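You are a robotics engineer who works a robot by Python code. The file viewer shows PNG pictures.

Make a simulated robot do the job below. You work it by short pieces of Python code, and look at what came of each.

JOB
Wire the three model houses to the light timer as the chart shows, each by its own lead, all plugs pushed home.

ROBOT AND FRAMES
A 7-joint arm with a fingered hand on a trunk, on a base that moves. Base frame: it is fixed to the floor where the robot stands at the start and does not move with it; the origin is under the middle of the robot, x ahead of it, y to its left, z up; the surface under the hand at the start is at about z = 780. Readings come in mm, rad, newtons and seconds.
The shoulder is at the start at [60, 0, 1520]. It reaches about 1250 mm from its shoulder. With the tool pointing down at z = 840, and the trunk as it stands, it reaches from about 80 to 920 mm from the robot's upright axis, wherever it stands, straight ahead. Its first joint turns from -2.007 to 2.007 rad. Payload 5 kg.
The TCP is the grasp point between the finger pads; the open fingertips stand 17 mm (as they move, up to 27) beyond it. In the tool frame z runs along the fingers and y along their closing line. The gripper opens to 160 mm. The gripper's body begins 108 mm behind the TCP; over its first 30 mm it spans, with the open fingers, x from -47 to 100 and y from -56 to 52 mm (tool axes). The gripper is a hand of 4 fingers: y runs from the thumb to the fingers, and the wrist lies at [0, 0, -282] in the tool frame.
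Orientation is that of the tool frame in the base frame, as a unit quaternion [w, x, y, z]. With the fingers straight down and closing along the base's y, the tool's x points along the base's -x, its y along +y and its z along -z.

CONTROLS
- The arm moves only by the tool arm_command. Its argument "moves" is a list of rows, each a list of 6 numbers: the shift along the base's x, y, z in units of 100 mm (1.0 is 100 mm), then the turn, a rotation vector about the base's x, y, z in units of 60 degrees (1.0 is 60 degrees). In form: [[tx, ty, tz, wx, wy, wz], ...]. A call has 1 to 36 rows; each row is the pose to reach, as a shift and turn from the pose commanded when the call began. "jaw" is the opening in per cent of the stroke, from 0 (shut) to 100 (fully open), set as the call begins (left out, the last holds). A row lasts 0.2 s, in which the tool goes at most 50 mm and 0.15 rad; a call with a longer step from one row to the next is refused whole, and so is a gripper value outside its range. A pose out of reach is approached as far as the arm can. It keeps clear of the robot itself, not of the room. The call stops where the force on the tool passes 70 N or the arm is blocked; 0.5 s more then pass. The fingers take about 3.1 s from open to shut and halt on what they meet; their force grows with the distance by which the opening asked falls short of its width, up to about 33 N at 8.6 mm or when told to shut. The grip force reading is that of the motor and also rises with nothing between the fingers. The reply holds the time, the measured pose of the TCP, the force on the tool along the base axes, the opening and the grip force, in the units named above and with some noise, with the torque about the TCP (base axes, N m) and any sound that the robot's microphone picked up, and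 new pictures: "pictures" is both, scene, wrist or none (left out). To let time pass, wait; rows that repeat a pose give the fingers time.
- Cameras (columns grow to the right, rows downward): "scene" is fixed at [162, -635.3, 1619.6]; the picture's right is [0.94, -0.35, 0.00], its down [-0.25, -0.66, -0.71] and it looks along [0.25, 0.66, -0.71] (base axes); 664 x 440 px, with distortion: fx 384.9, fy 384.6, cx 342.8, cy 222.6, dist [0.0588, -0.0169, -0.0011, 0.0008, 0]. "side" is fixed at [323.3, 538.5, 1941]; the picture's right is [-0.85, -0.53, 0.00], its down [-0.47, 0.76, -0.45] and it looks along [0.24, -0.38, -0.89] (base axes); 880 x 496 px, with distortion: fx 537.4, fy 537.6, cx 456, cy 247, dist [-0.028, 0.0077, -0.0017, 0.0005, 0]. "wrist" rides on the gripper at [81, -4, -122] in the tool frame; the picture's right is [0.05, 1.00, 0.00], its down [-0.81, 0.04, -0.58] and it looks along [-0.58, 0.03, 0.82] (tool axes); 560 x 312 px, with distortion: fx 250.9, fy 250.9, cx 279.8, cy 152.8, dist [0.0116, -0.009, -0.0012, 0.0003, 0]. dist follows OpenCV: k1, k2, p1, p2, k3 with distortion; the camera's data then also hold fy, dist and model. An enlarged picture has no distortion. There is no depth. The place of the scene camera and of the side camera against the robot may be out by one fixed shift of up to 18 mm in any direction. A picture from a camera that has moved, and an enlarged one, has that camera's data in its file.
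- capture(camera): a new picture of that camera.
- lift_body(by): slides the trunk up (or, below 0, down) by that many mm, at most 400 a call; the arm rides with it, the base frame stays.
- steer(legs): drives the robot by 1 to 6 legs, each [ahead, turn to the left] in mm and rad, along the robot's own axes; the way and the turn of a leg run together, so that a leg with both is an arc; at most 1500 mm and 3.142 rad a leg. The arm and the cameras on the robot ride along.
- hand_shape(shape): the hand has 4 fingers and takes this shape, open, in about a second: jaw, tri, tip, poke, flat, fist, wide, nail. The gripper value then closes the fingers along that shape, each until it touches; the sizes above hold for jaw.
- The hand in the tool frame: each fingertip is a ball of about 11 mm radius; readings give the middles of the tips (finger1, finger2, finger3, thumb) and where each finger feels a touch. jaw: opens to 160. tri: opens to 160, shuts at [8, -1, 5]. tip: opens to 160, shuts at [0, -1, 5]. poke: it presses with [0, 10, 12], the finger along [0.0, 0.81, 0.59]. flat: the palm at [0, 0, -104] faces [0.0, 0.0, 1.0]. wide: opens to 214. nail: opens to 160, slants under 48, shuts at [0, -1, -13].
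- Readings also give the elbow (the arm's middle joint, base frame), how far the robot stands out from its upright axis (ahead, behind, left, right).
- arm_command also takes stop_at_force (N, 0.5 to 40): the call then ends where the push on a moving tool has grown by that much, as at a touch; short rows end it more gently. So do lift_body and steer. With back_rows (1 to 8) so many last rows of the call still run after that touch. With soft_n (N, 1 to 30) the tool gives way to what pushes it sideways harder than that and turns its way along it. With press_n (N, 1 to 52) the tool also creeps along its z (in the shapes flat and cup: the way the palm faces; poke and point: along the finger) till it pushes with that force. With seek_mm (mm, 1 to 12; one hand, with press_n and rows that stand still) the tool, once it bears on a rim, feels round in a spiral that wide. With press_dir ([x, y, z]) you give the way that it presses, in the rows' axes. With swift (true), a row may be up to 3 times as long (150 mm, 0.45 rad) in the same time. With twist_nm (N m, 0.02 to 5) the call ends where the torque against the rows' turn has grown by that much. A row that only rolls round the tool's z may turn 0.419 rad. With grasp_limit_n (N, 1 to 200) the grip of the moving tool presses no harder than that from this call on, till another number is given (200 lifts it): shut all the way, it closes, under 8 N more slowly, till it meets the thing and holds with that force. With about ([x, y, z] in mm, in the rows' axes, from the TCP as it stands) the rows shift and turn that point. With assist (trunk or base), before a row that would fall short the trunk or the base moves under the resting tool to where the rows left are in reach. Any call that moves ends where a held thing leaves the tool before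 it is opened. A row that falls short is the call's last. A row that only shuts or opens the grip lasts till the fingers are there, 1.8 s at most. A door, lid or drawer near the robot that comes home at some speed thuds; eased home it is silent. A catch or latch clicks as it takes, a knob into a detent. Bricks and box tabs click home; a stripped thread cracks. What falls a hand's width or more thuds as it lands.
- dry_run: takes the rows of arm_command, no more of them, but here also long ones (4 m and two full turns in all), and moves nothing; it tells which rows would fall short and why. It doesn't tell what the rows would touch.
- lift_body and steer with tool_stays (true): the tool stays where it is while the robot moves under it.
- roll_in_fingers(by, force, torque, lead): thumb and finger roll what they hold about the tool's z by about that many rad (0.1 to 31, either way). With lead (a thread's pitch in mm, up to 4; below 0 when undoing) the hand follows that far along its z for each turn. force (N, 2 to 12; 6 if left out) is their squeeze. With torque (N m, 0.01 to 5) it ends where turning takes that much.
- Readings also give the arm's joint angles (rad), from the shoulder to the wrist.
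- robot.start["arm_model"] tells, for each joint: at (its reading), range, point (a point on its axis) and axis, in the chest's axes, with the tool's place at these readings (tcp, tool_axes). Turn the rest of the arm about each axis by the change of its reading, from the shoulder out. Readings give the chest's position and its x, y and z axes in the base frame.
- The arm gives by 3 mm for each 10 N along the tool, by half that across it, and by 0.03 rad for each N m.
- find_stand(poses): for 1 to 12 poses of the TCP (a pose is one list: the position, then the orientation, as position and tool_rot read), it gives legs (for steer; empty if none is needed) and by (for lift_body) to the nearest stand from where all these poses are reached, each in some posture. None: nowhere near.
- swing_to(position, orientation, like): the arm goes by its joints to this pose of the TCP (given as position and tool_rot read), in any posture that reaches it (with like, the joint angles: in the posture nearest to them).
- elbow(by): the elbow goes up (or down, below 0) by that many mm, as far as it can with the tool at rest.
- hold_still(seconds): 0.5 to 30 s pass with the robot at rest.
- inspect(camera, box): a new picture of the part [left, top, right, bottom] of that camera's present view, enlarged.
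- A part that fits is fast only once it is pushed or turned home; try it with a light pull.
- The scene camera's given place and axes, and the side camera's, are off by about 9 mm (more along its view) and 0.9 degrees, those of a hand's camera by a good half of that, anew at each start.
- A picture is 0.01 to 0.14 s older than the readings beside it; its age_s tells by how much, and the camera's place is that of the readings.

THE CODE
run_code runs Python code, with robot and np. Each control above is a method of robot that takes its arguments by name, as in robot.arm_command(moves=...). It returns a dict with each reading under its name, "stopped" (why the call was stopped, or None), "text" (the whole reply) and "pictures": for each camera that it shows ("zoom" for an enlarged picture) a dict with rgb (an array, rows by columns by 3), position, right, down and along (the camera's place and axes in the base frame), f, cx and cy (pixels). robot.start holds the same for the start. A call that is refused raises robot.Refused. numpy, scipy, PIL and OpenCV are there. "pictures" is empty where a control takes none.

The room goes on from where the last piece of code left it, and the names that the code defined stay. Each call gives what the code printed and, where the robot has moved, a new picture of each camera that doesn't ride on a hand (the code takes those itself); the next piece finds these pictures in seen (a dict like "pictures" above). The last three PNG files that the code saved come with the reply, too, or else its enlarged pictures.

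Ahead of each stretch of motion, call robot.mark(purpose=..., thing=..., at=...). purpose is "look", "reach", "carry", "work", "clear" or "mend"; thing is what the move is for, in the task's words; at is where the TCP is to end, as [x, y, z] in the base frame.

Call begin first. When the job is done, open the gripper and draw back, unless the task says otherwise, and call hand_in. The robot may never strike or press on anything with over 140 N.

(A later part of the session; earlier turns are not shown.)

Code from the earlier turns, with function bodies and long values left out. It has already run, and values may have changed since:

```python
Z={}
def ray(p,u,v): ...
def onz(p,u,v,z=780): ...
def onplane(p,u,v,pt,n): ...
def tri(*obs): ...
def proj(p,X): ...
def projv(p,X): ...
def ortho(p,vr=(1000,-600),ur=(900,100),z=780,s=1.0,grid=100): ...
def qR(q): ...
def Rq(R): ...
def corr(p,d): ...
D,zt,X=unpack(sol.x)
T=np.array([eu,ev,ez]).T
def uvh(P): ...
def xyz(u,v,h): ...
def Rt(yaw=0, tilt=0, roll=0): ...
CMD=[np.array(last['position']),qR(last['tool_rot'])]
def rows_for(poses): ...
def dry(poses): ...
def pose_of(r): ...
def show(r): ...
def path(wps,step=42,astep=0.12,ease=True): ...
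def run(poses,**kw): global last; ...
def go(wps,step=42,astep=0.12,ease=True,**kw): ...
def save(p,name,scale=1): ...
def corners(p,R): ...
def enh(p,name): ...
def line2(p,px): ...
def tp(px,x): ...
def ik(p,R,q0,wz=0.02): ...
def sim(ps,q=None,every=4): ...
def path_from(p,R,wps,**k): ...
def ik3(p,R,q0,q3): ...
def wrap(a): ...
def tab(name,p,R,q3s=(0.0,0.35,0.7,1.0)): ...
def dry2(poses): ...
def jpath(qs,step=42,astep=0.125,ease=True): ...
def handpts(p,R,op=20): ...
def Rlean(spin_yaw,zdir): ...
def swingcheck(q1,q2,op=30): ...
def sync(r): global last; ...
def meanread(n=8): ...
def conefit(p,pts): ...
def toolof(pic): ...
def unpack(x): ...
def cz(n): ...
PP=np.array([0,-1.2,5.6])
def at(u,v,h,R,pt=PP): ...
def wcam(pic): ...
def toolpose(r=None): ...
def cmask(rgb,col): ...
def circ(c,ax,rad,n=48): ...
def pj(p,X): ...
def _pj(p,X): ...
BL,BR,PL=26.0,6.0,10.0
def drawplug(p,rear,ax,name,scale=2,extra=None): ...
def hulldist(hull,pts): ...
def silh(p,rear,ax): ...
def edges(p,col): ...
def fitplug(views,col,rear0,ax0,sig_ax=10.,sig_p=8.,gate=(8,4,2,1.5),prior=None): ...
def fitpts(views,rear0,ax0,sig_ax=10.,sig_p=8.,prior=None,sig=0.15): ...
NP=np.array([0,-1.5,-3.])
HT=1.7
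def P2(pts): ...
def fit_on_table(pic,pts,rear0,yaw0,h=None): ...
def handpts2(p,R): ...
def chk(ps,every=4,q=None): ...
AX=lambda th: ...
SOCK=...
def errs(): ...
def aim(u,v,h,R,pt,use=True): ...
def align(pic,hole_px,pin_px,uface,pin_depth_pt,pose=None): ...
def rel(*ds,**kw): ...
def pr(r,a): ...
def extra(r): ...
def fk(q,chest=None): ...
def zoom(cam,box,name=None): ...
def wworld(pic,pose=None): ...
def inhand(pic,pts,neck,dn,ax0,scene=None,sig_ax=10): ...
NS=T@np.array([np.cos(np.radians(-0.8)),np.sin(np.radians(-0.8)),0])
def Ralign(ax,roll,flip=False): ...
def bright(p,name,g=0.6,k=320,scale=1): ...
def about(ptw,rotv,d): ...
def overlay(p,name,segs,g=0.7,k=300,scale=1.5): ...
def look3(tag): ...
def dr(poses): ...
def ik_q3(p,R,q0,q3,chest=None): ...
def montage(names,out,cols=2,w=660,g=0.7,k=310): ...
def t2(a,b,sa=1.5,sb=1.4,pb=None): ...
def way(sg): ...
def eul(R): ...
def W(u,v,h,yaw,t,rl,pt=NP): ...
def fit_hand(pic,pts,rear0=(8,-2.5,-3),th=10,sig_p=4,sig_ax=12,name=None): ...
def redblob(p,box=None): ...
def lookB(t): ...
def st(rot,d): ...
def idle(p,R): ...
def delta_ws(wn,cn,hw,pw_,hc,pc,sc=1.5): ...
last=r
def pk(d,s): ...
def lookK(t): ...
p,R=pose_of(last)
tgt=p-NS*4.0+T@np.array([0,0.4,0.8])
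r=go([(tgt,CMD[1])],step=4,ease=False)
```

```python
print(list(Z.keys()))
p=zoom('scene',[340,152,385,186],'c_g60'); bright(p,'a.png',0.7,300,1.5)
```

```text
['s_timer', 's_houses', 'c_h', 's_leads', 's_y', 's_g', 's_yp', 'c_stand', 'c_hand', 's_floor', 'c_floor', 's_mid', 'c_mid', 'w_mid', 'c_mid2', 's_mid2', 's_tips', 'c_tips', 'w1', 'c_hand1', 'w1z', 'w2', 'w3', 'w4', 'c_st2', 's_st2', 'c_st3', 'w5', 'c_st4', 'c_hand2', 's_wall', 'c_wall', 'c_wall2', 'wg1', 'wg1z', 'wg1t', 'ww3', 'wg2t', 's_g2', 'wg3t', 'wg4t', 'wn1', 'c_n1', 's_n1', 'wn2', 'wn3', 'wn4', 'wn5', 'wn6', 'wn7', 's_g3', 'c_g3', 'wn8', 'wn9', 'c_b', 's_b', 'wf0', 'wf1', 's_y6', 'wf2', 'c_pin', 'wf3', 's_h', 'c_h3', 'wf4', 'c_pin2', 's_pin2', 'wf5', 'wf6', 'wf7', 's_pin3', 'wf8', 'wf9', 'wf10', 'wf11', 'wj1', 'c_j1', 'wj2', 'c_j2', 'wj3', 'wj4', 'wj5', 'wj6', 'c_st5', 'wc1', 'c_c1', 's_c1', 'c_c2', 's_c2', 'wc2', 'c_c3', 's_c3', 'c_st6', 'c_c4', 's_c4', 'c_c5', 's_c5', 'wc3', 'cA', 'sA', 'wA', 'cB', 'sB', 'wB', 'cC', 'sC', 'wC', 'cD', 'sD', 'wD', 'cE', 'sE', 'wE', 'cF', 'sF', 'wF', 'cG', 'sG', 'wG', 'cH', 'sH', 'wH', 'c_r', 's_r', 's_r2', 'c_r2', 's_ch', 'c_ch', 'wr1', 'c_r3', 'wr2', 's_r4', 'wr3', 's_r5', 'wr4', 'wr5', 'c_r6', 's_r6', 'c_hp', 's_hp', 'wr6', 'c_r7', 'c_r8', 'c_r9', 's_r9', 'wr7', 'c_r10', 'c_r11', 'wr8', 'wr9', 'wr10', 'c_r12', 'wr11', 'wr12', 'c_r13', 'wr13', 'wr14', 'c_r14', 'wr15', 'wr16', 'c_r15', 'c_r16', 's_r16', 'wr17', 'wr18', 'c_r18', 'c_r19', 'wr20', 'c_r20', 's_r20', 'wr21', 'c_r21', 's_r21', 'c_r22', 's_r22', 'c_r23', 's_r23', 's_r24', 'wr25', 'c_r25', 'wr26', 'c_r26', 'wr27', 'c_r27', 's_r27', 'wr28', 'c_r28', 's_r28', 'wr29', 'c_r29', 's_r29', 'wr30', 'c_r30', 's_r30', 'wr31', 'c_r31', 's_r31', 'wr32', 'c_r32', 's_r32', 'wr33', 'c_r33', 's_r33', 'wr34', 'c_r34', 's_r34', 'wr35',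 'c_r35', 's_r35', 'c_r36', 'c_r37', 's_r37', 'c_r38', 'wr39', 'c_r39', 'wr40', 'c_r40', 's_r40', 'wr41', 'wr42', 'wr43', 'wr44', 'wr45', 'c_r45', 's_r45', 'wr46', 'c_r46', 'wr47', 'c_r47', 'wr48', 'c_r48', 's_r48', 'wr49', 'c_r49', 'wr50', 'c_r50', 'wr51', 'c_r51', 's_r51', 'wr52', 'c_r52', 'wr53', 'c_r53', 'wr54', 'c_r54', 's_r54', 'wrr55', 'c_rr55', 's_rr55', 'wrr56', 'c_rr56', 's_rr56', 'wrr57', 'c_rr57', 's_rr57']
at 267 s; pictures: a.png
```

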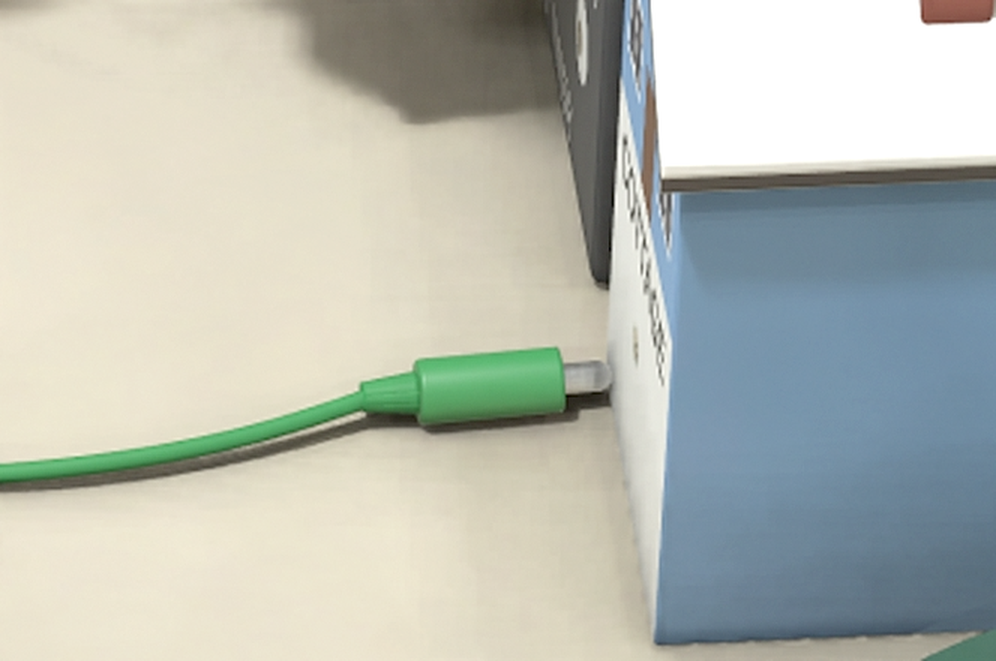

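```python
montage(['wn5','wn7','wn9','wr4','wr5','wr10','wr12','wr13'],'a.png',cols=2,w=660)
montage(['wr40','wr41','wr42','wr43','wr44','wr45','wr46','wr47'],'b.png',cols=2,w=660)
montage(['c_n1','c_pin','c_pin2','c_r12','c_r13','c_r45','c_r46','c_r47'],'c.png',cols=2,w=660)
```

```text
at 267 s; pictures: a.png, b.png, c.png
```

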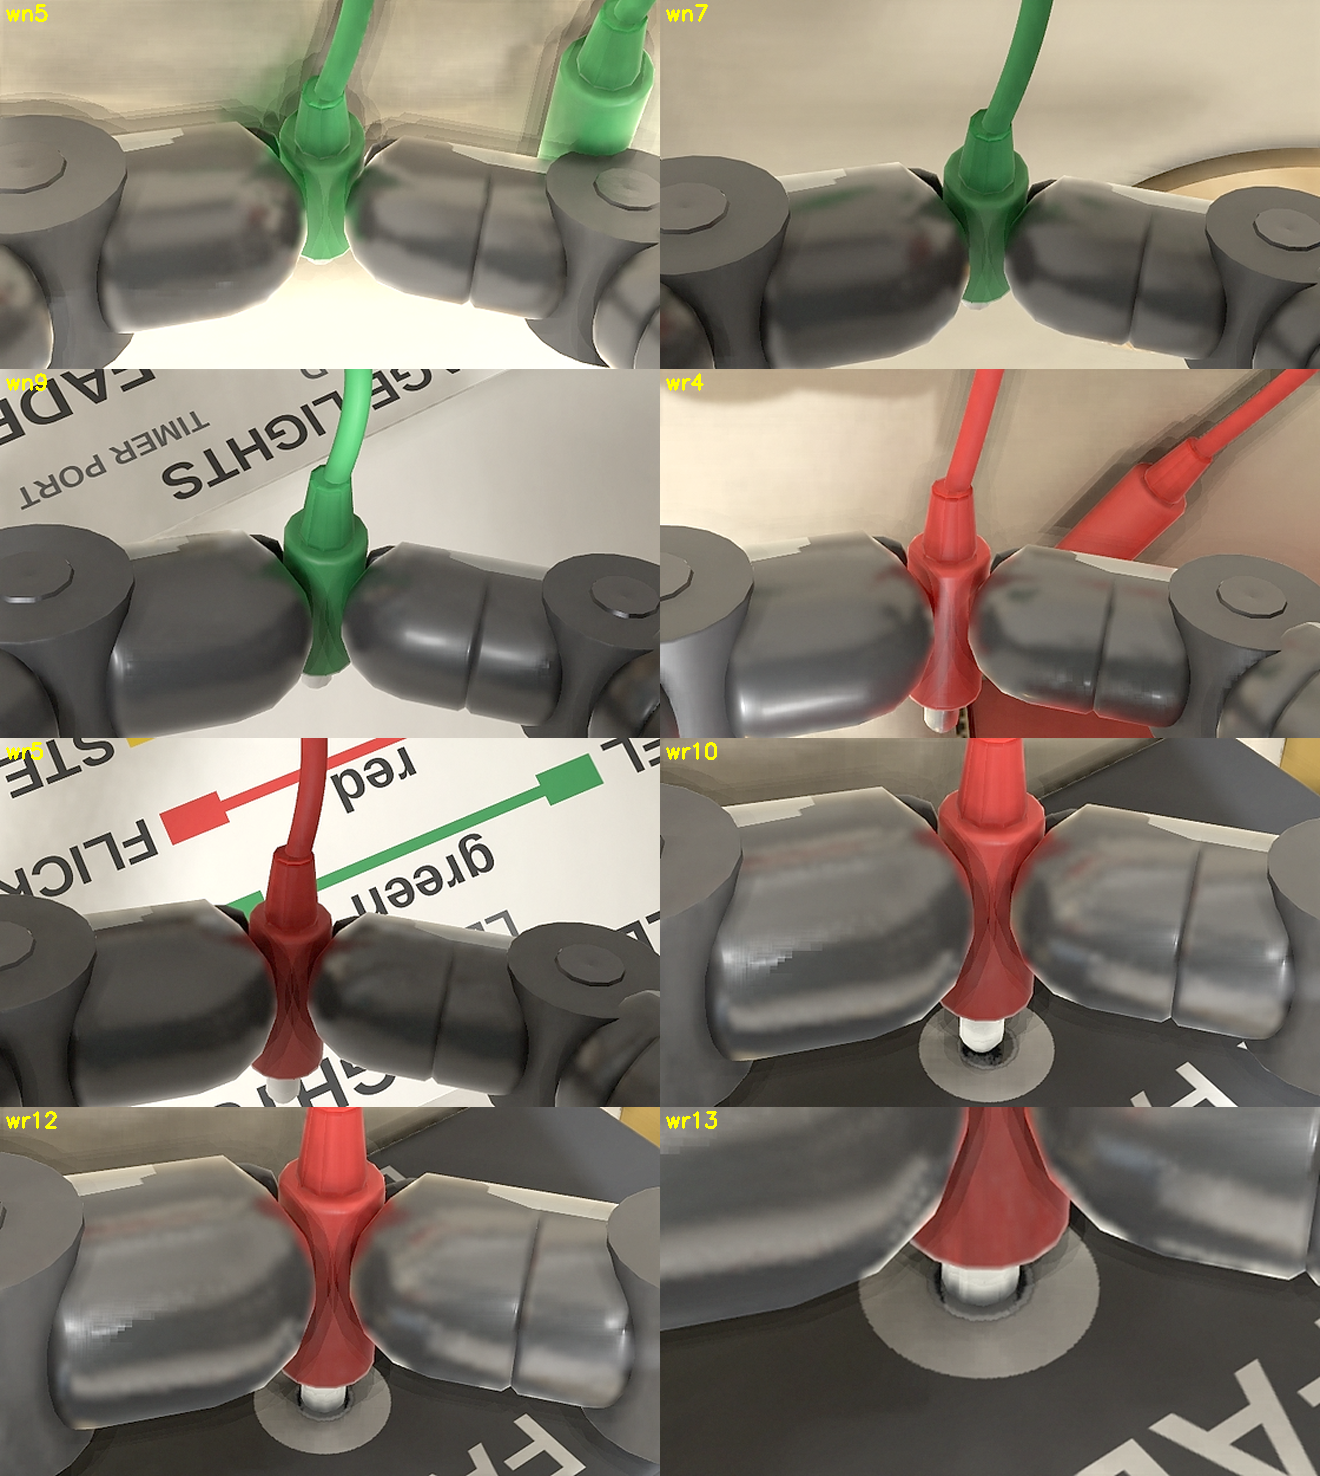

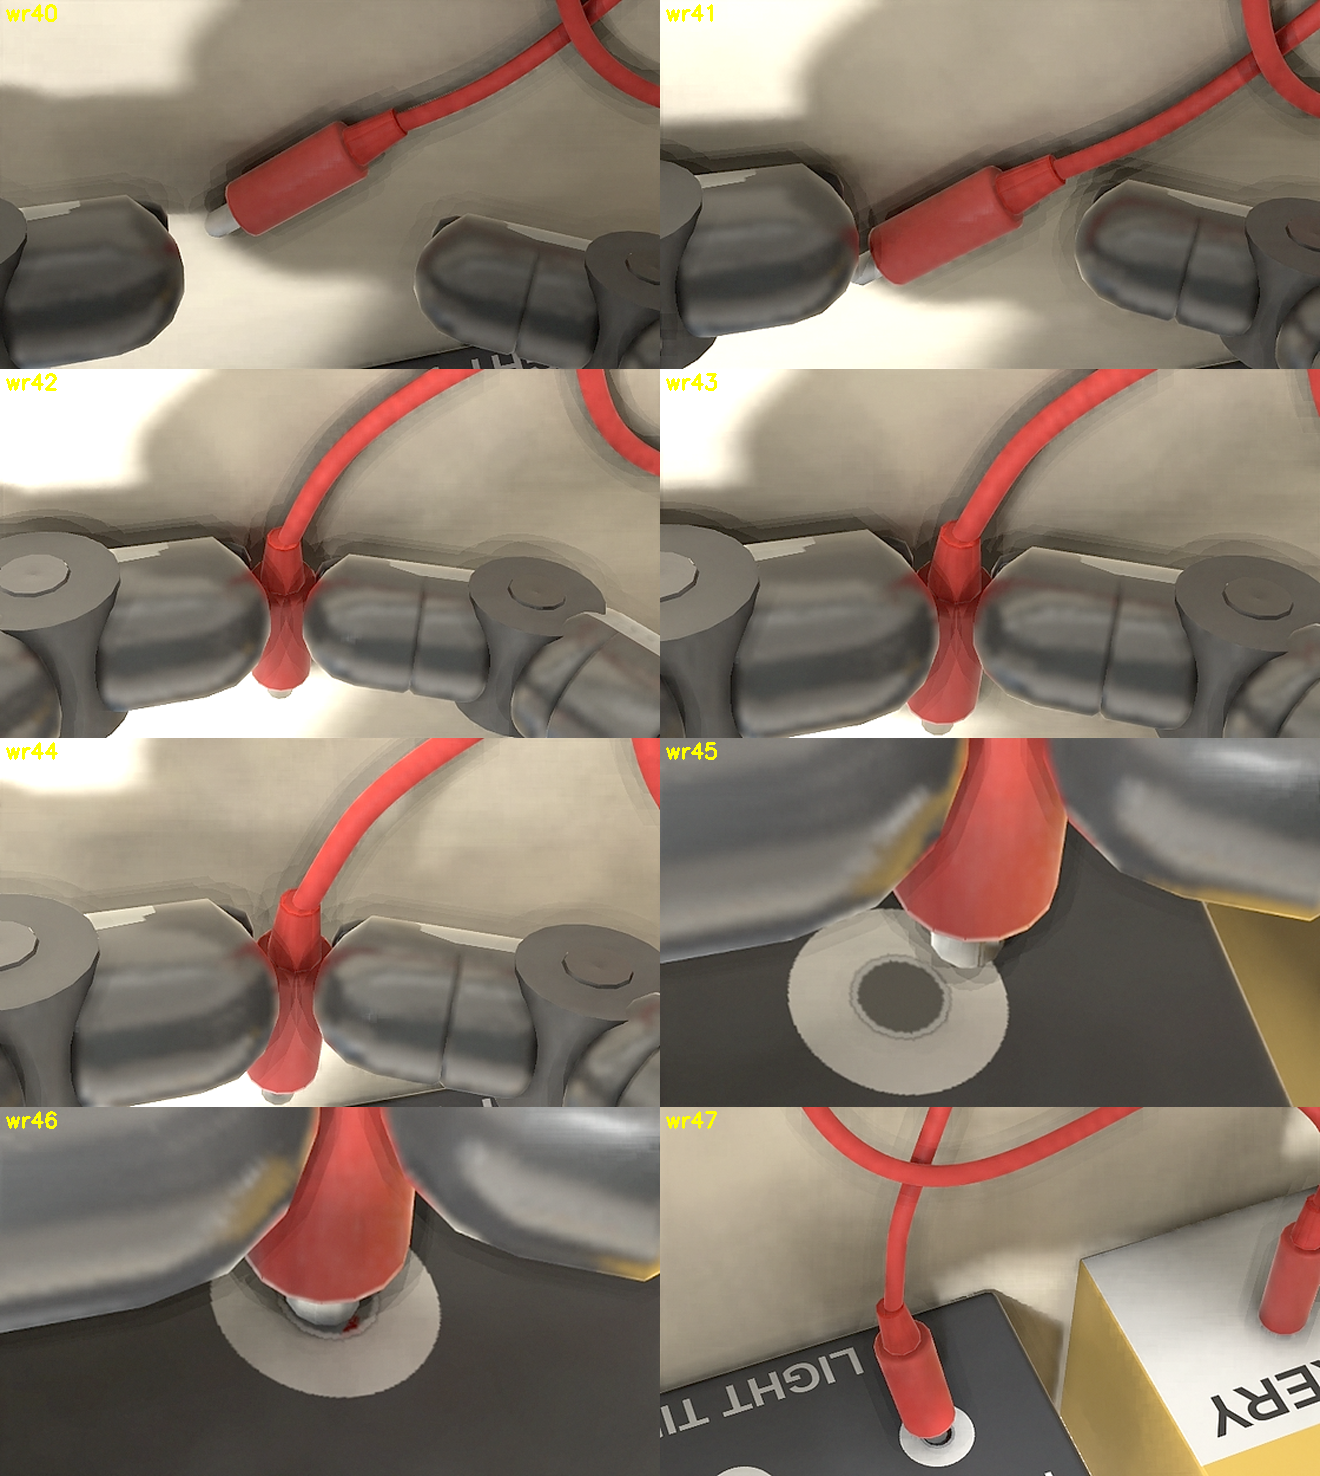

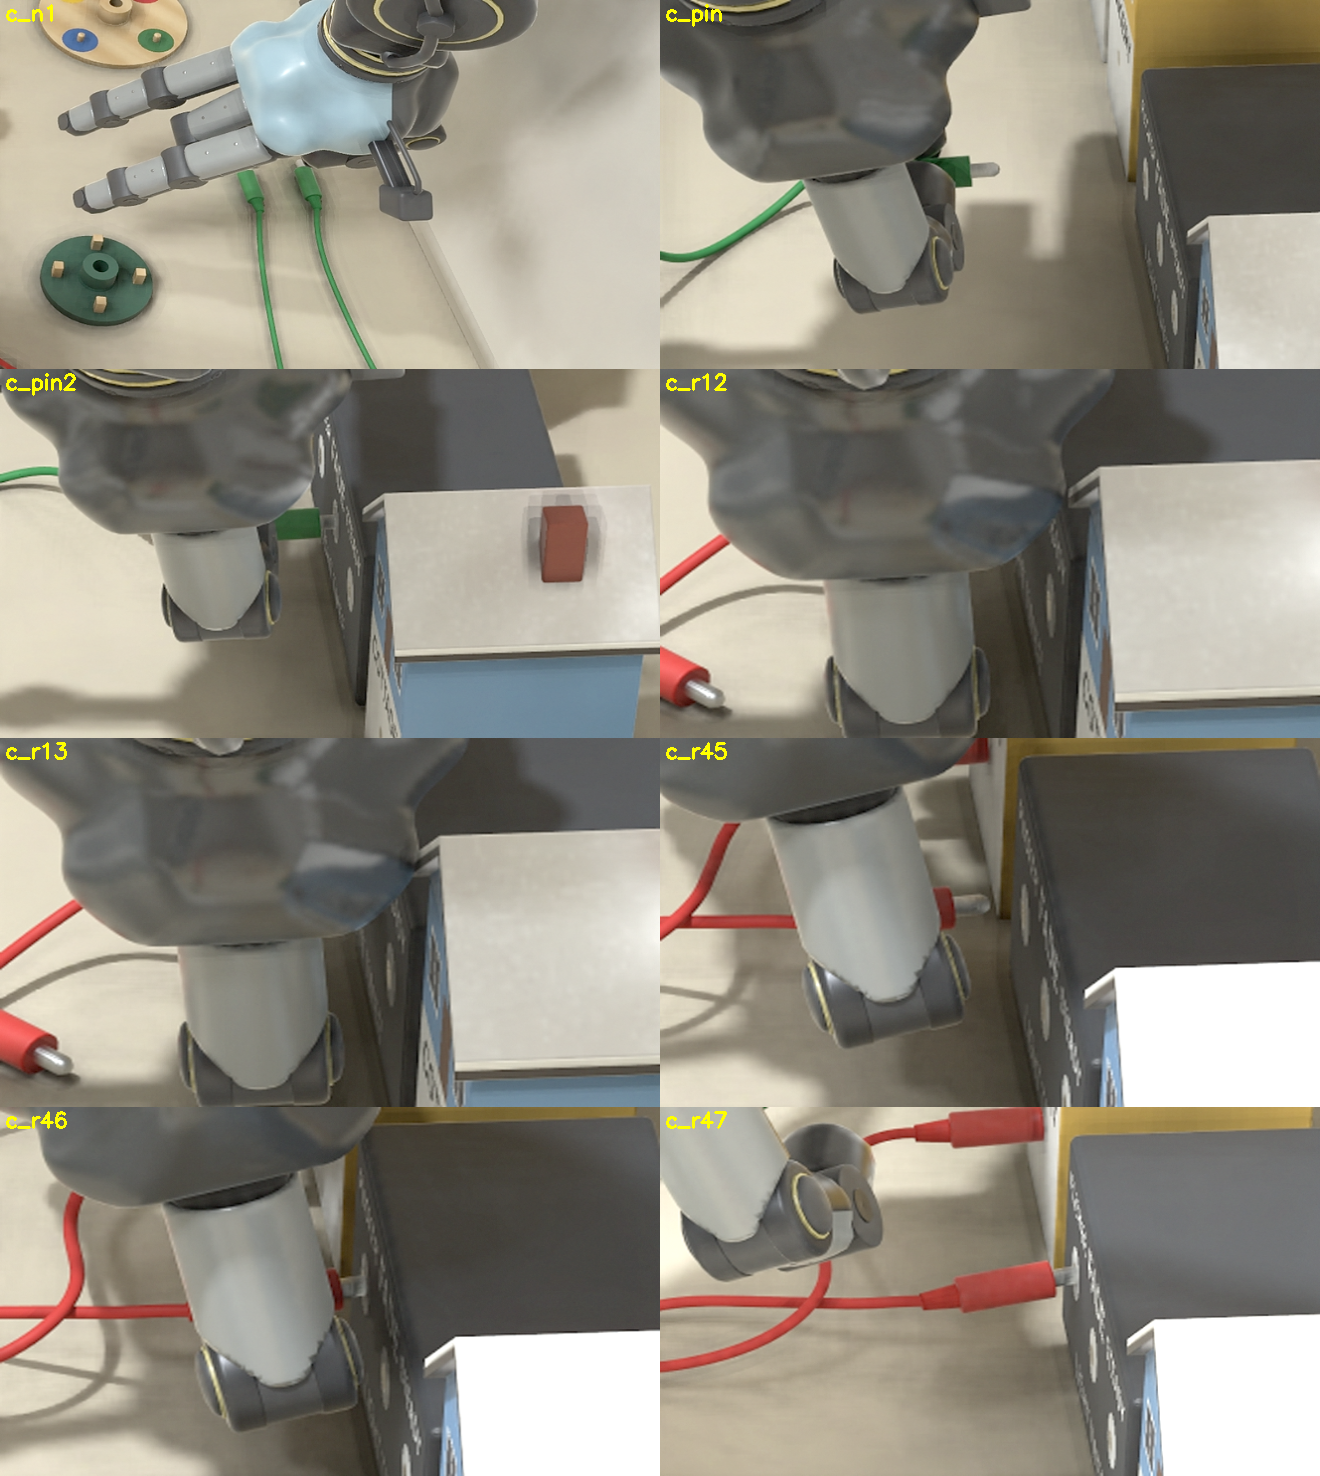

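```python
montage(['wn1','wn2','wn3','wn4','wf6','wf7','wf8','wf9'],'a.png',cols=2,w=660)
montage(['wf10','wf11','wr14','wr15','wr16','wr17','wr18','wr20'],'b.png',cols=2,w=660)
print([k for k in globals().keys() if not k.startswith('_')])
```

```text
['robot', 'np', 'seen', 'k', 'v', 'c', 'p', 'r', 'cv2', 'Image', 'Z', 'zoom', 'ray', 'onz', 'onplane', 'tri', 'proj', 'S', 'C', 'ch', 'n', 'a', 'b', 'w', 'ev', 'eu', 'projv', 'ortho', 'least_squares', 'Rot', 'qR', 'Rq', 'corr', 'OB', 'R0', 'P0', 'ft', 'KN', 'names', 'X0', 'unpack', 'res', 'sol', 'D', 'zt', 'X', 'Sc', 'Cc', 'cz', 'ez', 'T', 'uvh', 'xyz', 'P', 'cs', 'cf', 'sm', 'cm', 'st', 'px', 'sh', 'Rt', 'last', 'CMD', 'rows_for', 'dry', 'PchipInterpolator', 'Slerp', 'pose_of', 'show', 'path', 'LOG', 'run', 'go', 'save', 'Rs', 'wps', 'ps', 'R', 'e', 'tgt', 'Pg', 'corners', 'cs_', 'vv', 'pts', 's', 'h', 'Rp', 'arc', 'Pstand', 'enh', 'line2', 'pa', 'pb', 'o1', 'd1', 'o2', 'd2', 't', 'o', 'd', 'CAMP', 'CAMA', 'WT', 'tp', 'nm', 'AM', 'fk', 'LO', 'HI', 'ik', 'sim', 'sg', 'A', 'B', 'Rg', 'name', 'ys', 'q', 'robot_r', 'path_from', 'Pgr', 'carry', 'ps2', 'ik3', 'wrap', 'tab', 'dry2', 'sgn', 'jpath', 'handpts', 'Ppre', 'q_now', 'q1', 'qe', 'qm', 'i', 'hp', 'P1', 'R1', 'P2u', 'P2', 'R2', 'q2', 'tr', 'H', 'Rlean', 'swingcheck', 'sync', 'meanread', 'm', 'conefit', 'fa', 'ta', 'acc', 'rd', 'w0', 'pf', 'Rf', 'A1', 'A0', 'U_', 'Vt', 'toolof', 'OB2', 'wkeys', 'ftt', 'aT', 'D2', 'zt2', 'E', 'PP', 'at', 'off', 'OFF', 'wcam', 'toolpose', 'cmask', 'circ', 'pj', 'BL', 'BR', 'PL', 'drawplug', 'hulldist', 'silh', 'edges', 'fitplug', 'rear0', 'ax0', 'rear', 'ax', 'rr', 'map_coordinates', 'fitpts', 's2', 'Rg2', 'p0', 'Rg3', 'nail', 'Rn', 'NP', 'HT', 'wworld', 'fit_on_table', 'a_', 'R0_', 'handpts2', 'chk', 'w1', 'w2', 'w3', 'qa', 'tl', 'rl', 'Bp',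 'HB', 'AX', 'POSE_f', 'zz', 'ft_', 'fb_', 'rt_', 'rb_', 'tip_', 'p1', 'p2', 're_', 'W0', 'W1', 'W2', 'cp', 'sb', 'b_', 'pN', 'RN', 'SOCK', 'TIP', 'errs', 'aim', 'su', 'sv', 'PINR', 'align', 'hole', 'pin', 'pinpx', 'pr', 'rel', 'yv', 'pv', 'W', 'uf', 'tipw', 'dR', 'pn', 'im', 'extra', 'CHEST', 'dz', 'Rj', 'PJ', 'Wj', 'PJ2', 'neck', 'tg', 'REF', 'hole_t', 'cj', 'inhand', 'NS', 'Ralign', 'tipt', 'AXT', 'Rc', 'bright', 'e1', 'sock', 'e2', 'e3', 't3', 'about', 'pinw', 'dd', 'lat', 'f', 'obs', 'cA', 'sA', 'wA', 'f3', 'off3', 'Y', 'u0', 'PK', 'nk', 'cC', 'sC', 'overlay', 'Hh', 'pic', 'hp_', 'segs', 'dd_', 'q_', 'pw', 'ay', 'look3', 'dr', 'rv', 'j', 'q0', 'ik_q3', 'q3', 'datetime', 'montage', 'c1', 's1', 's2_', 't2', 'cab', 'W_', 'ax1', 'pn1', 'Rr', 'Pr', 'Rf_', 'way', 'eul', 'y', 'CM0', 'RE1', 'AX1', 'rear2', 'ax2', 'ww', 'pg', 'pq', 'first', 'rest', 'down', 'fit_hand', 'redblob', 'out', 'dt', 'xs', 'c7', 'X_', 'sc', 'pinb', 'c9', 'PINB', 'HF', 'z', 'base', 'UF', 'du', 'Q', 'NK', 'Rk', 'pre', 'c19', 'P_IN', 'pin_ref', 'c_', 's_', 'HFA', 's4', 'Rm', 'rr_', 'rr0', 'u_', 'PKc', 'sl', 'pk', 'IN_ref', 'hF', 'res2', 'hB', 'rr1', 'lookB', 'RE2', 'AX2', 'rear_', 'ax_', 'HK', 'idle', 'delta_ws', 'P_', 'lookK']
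at 267 s; pictures: a.png, b.png
```

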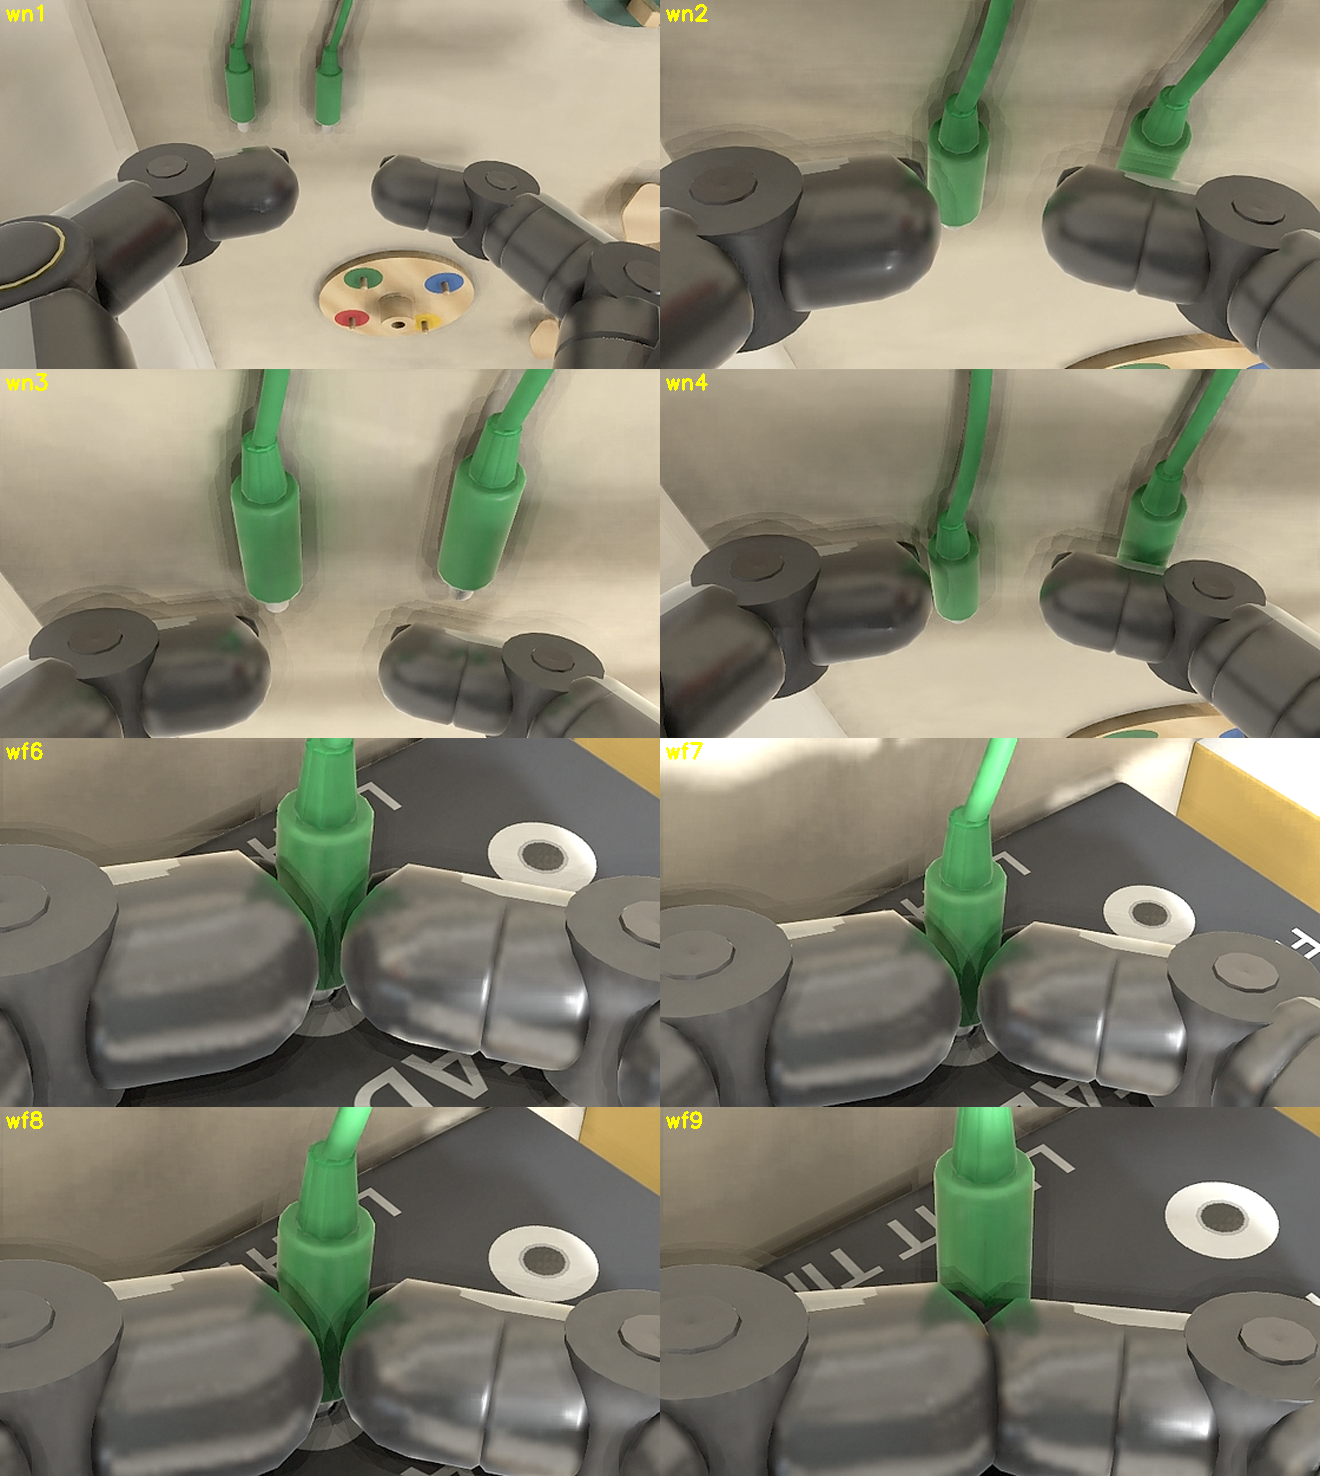

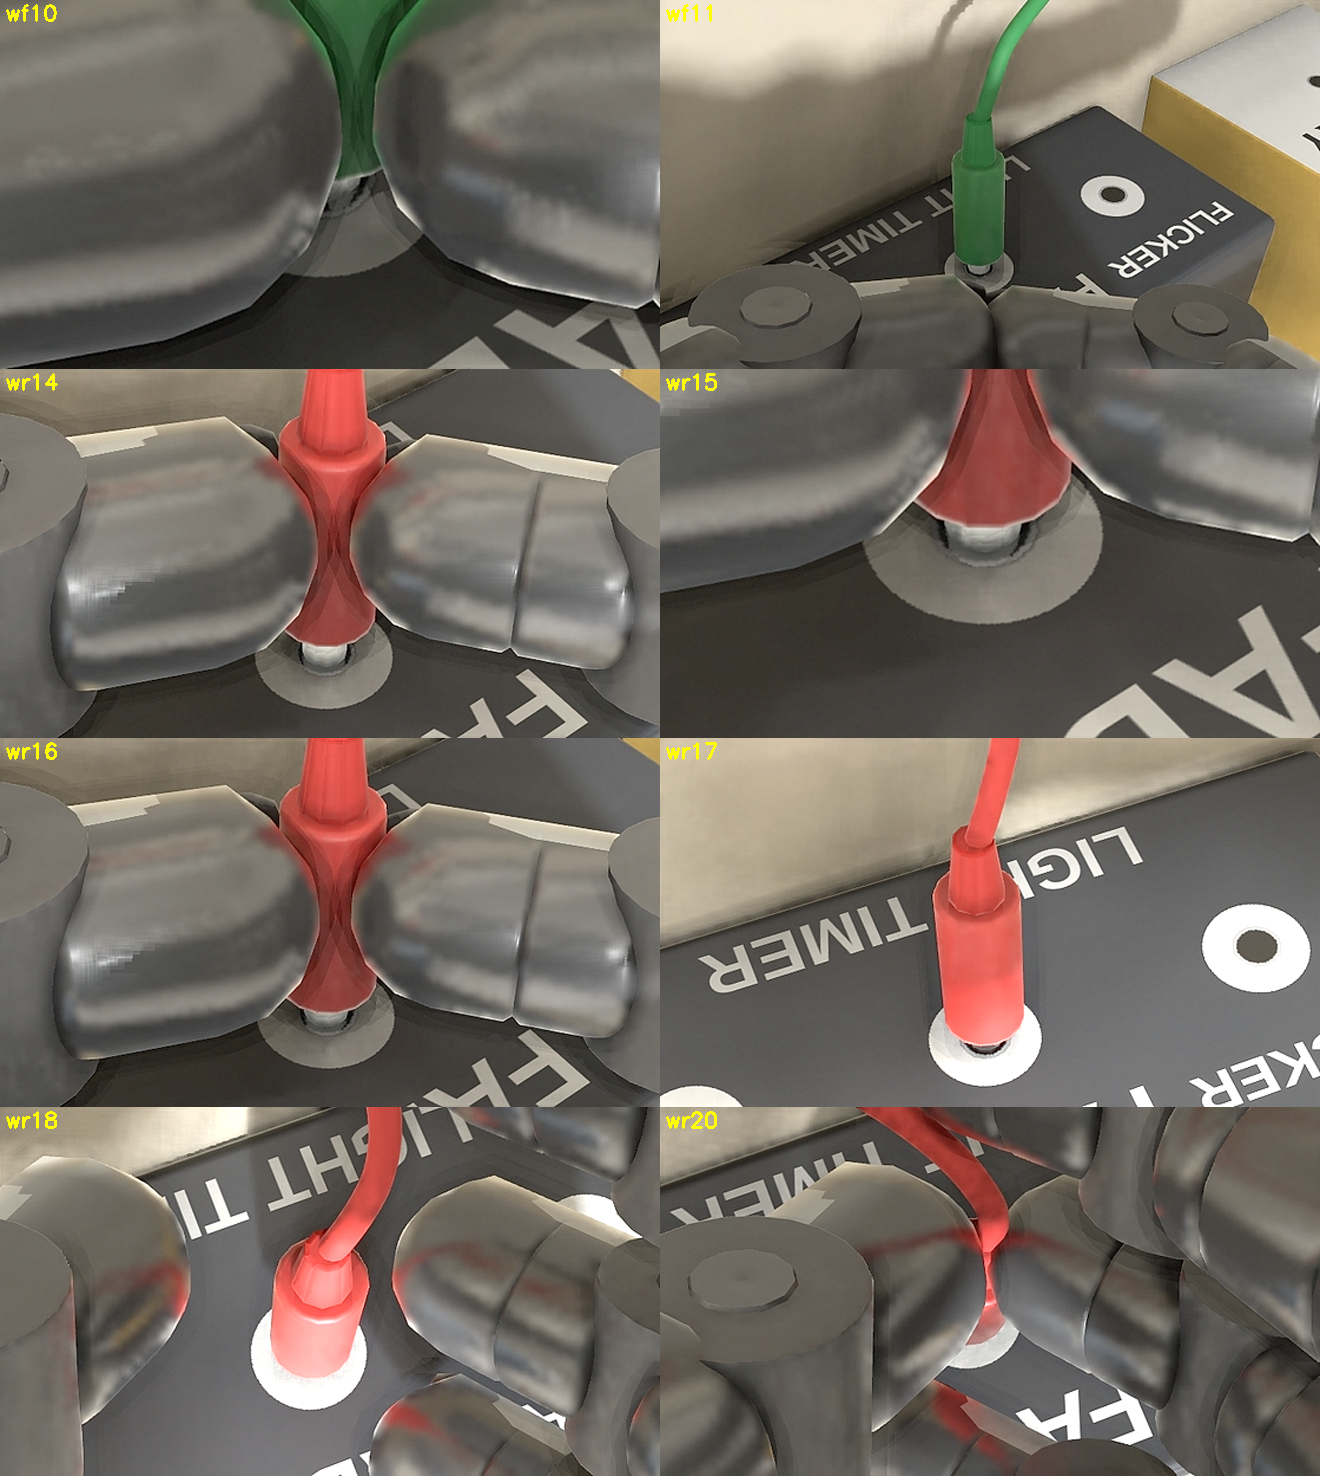

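```python
p,R=pose_of(last)
Rcur=CMD[1]
p0=CMD[0]+NS*2.2-T@np.array([0,1.2,1.2])
w1=(p0-Rcur[:,2]*32,Rcur)
w2=W(456,585,88,9,18,10)
w3=W(460,503,78,11,17,4.5)
CM_=[CMD[0].copy(),CMD[1].copy()]
CMD[0]=p0
ps=[(p0,Rcur),(p0,Rcur)]+path([w1,w2,w3],step=30)
CMD[:]=CM_
chk(ps,every=2); print(dr(ps))
robot.mark(purpose='clear',thing='red plug in FLICKER',at=[float(x) for x in w1[0]])
r=run(ps[:2],jaw=13)
robot.mark(purpose='reach',thing='free plug of the green lead',at=[float(x) for x in w3[0]])
r=run(ps[2:]); print(extra(r))
p=zoom('scene',[300,100,400,190],'c_g61'); bright(p,'a.png',0.7,300,1.5)
p=zoom('wrist',[0,0,560,312],'wg61'); bright(p,'b.png',0.7,300,2)
```

```text
0 [476. 655.  41.] [-0.15  1.53  0.72  1.55  1.07 -0.56 -2.39] 0.0 u 351.0 505.0 elb [496. 263. 645.]
2 [474. 653.  54.] [-0.14  1.51  0.73  1.57  1.08 -0.57 -2.38] 0.0 u 349.0 503.0 elb [498. 259. 657.]
4 [461. 614.  83.] [-0.13  1.44  0.72  1.71  1.05 -0.68 -2.32] 0.0 u 329.0 484.0 elb [499. 255. 694.]
6 [456. 560.  85.] [-0.12  1.4   0.68  1.81  1.03 -0.74 -2.3 ] 0.0 u 320.0 475.0 elb [501. 247. 712.]
8 [459. 514.  78.] [-0.09  1.38  0.65  1.87  1.02 -0.74 -2.32] 0.0 u 323.0 480.0 elb [508. 231. 719.]
9 [461. 505.  75.] [-0.08  1.38  0.64  1.87  1.02 -0.74 -2.33] 0.0 u 325.0 481.0 elb [509. 228. 719.]
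every row is in reach
fingertips at the last pose, as now bent (base frame): [[572.0, 441.0, 846.0], [592.0, 355.0, 848.0], [629.0, 434.0, 864.0], [589.0, 331.0, 848.0]]
t 268.3 stop None uvh [475.4 653.5  38.3] F [-0.1  0.1  0.3] Tq [-0.    0.01 -0.03] open 22.9 ff 0.1 q [-0.161, 1.541, 0.716, 1.531, 1.091, -0.564, -2.398] elbow [490. 268. 648.]
   cmd-meas [0.8 1.8 2.6] [ 0.83 -0.06  0.09]
t 270.7 stop None uvh [459.  503.1  74.3] F [ 0.3 -0.1 -0.2] Tq [-0.04 -0.03 -0.01] open 21.8 ff 0.1 q [-0.086, 1.393, 0.637, 1.864, 1.026, -0.75, -2.339] elbow [509. 232. 715.]
   cmd-meas [1.6 1.8 1. ] [ 0.66 -0.11 -0.02]
['fingertips: [[29.5, 124.3, -15.0], [0.1, 20.4, 6.7], [-30.0, 125.0, -14.7], [-0.4, -23.4, 3.6]]']
at 271 s; pictures: scene, side, a.png, b.png
```

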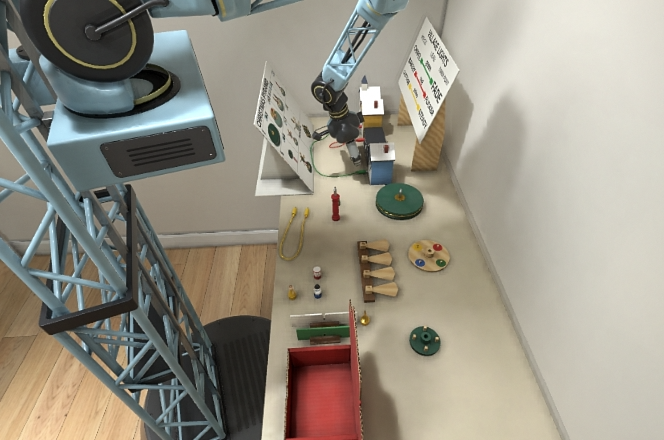

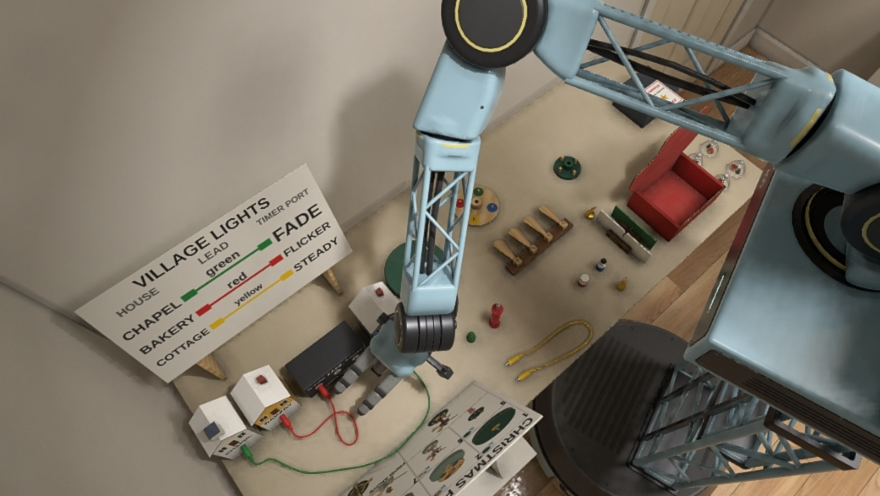

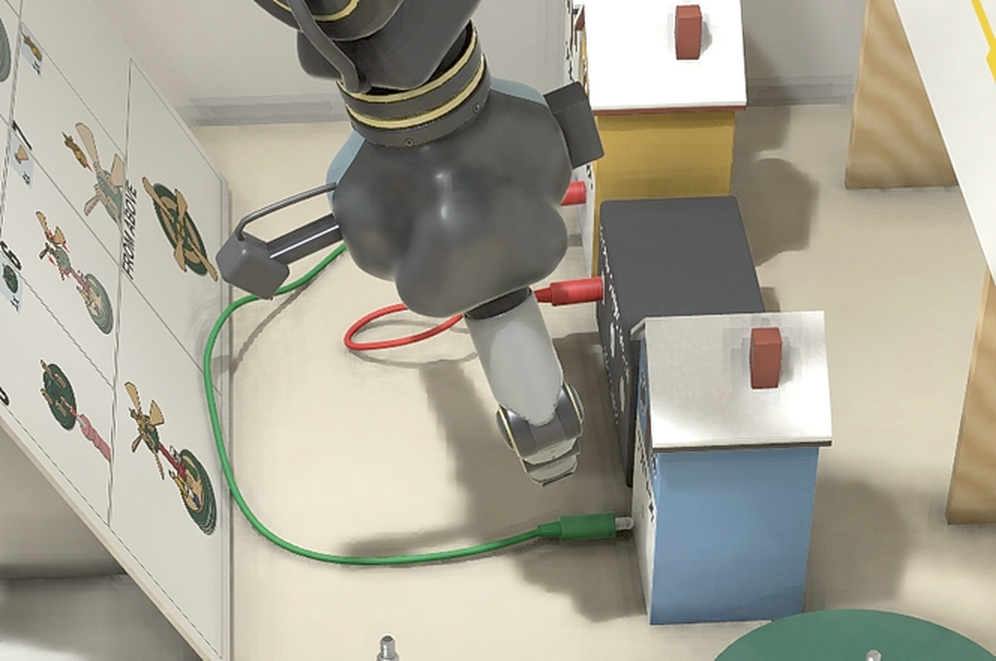

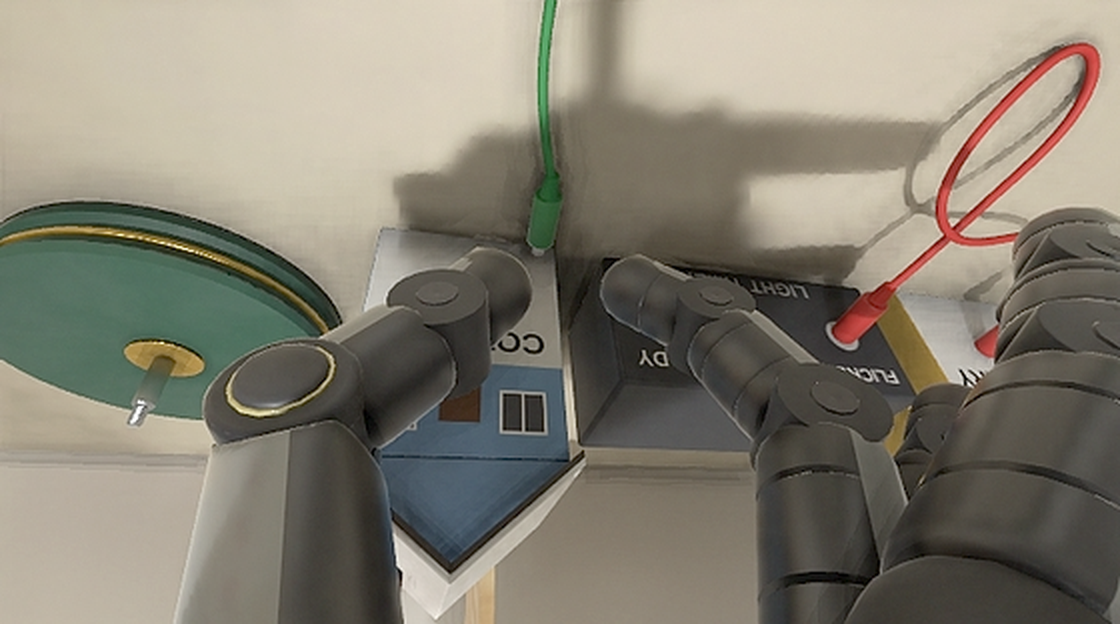

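```python
r=robot.hand_shape(shape='nail'); last=r; show(r); print(extra(r))
p=zoom('wrist',[240,75,310,135],'wg62'); bright(p,'a.png',0.7,300,2)
print(BL,BR,PL)
```

```text
t 271.6 stop None uvh [458.7 503.4  74.2] F [0.1 0.9 0.1] Tq [ 0.03 -0.01  0.03] open 159.2 ff 0.0 q [-0.086, 1.395, 0.637, 1.864, 1.026, -0.75, -2.339] elbow [508. 229. 719.]
['fingertips: [[29.5, 124.3, -15.0], [0.0, 88.9, 6.3], [-30.0, 125.0, -14.7], [0.6, -89.1, 5.9]]']
26.0 6.0 10.0
at 272 s; pictures: scene, side, a.png
```

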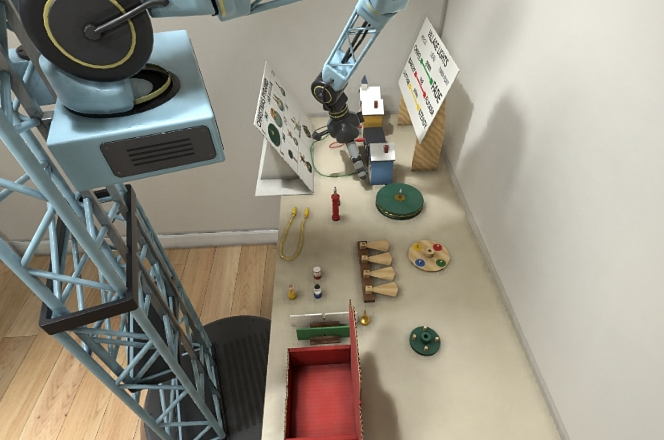

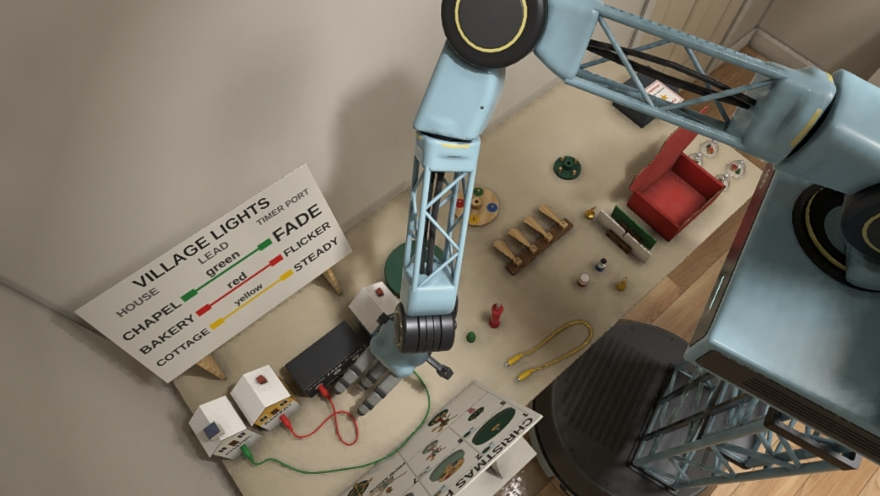

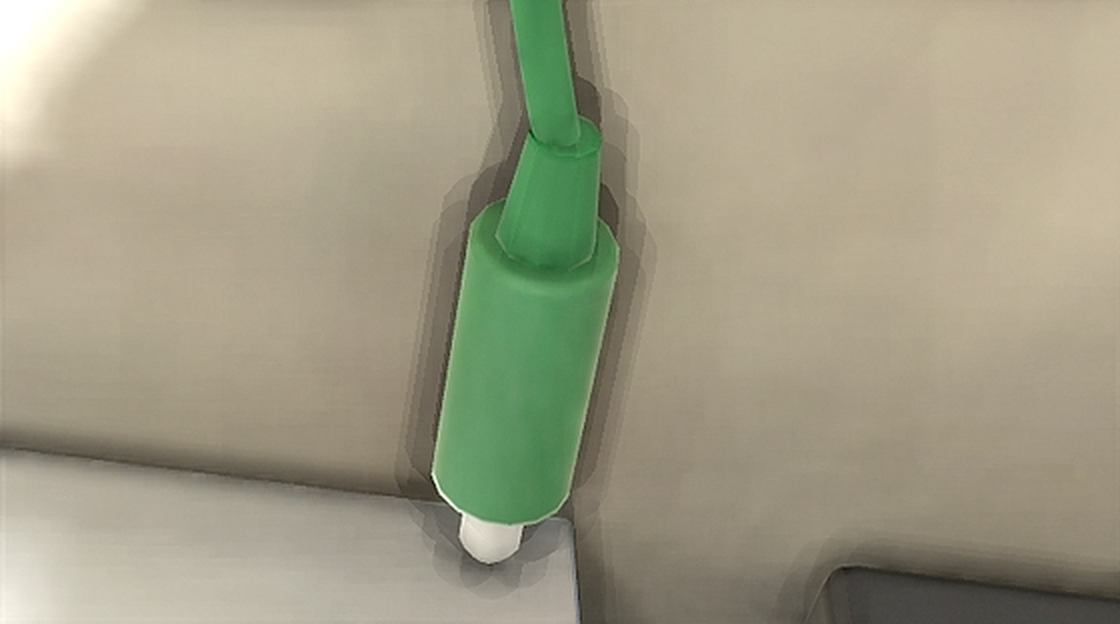

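```python
pts=[(470,228),(460,295),(447,380),(432,472),(619,255),(602,340),(585,420),(569,495),(557,513),(535,523),(505,524),(470,517),(445,498),(485,207),(610,228)]
rear,ax,w=fit_on_table(Z['wg62'],pts,(474,502),2)
drawplug(w,rear,ax,'a.png')
print('tip',uvh(rear+ax*35.5).round(1))
print('wall foot', uvh(onz(w,*P2((300,484)),zt+HT)).round(1), uvh(onz(w,*P2((570,520)),zt+HT)).round(1),'timer',uvh(onz(w,*P2((845,568)),zt+HT)).round(1))
def palmpts(p,R,op=24):
    L={'palmT':(-33,-50,-120),'palmM':(-42,-10,-112),'palmF':(-48,40,-108),'thMCP':(-15,-74-op/2,-55),'thIP':(-15,-46-op/2,-20),'idleO':(-42,124,-15),'idleC':(-42,95,4),'idlePIP':(-43,80,-55),'rearC':(30,95,15),'rearO':(30,124,-4),'cam':(100,0,-103)}
    for k_,x in L.items(): print(' ',k_,uvh(p+R@np.array(x,float)).round(0),end=';')
    print()
g=uvh(rear+ax*6)
palmpts(*W(g[0],g[1],HT+4.8,10,15,4.5))
```

```text
rear [474.4 504.4   7.2] yaw 4.4 res 3.2
tip [509.8 507.    7.2]
wall foot [509.8 490.4   1.7] [510.  514.8   1.7] timer [511.7 541.3   1.7]
  palmT [492. 448. 124.];  palmM [496. 490. 122.];  palmF [494. 540. 123.];  thMCP [497. 418.  54.];  thIP [500. 450.  22.];  idleO [496. 633.  39.];  idleC [505. 607.  18.];  idlePIP [495. 585.  74.];  rearC [439. 597. -11.];  rearO [430. 623.  10.];  cam [360. 480.  77.];
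at 272 s; pictures: a.png
```

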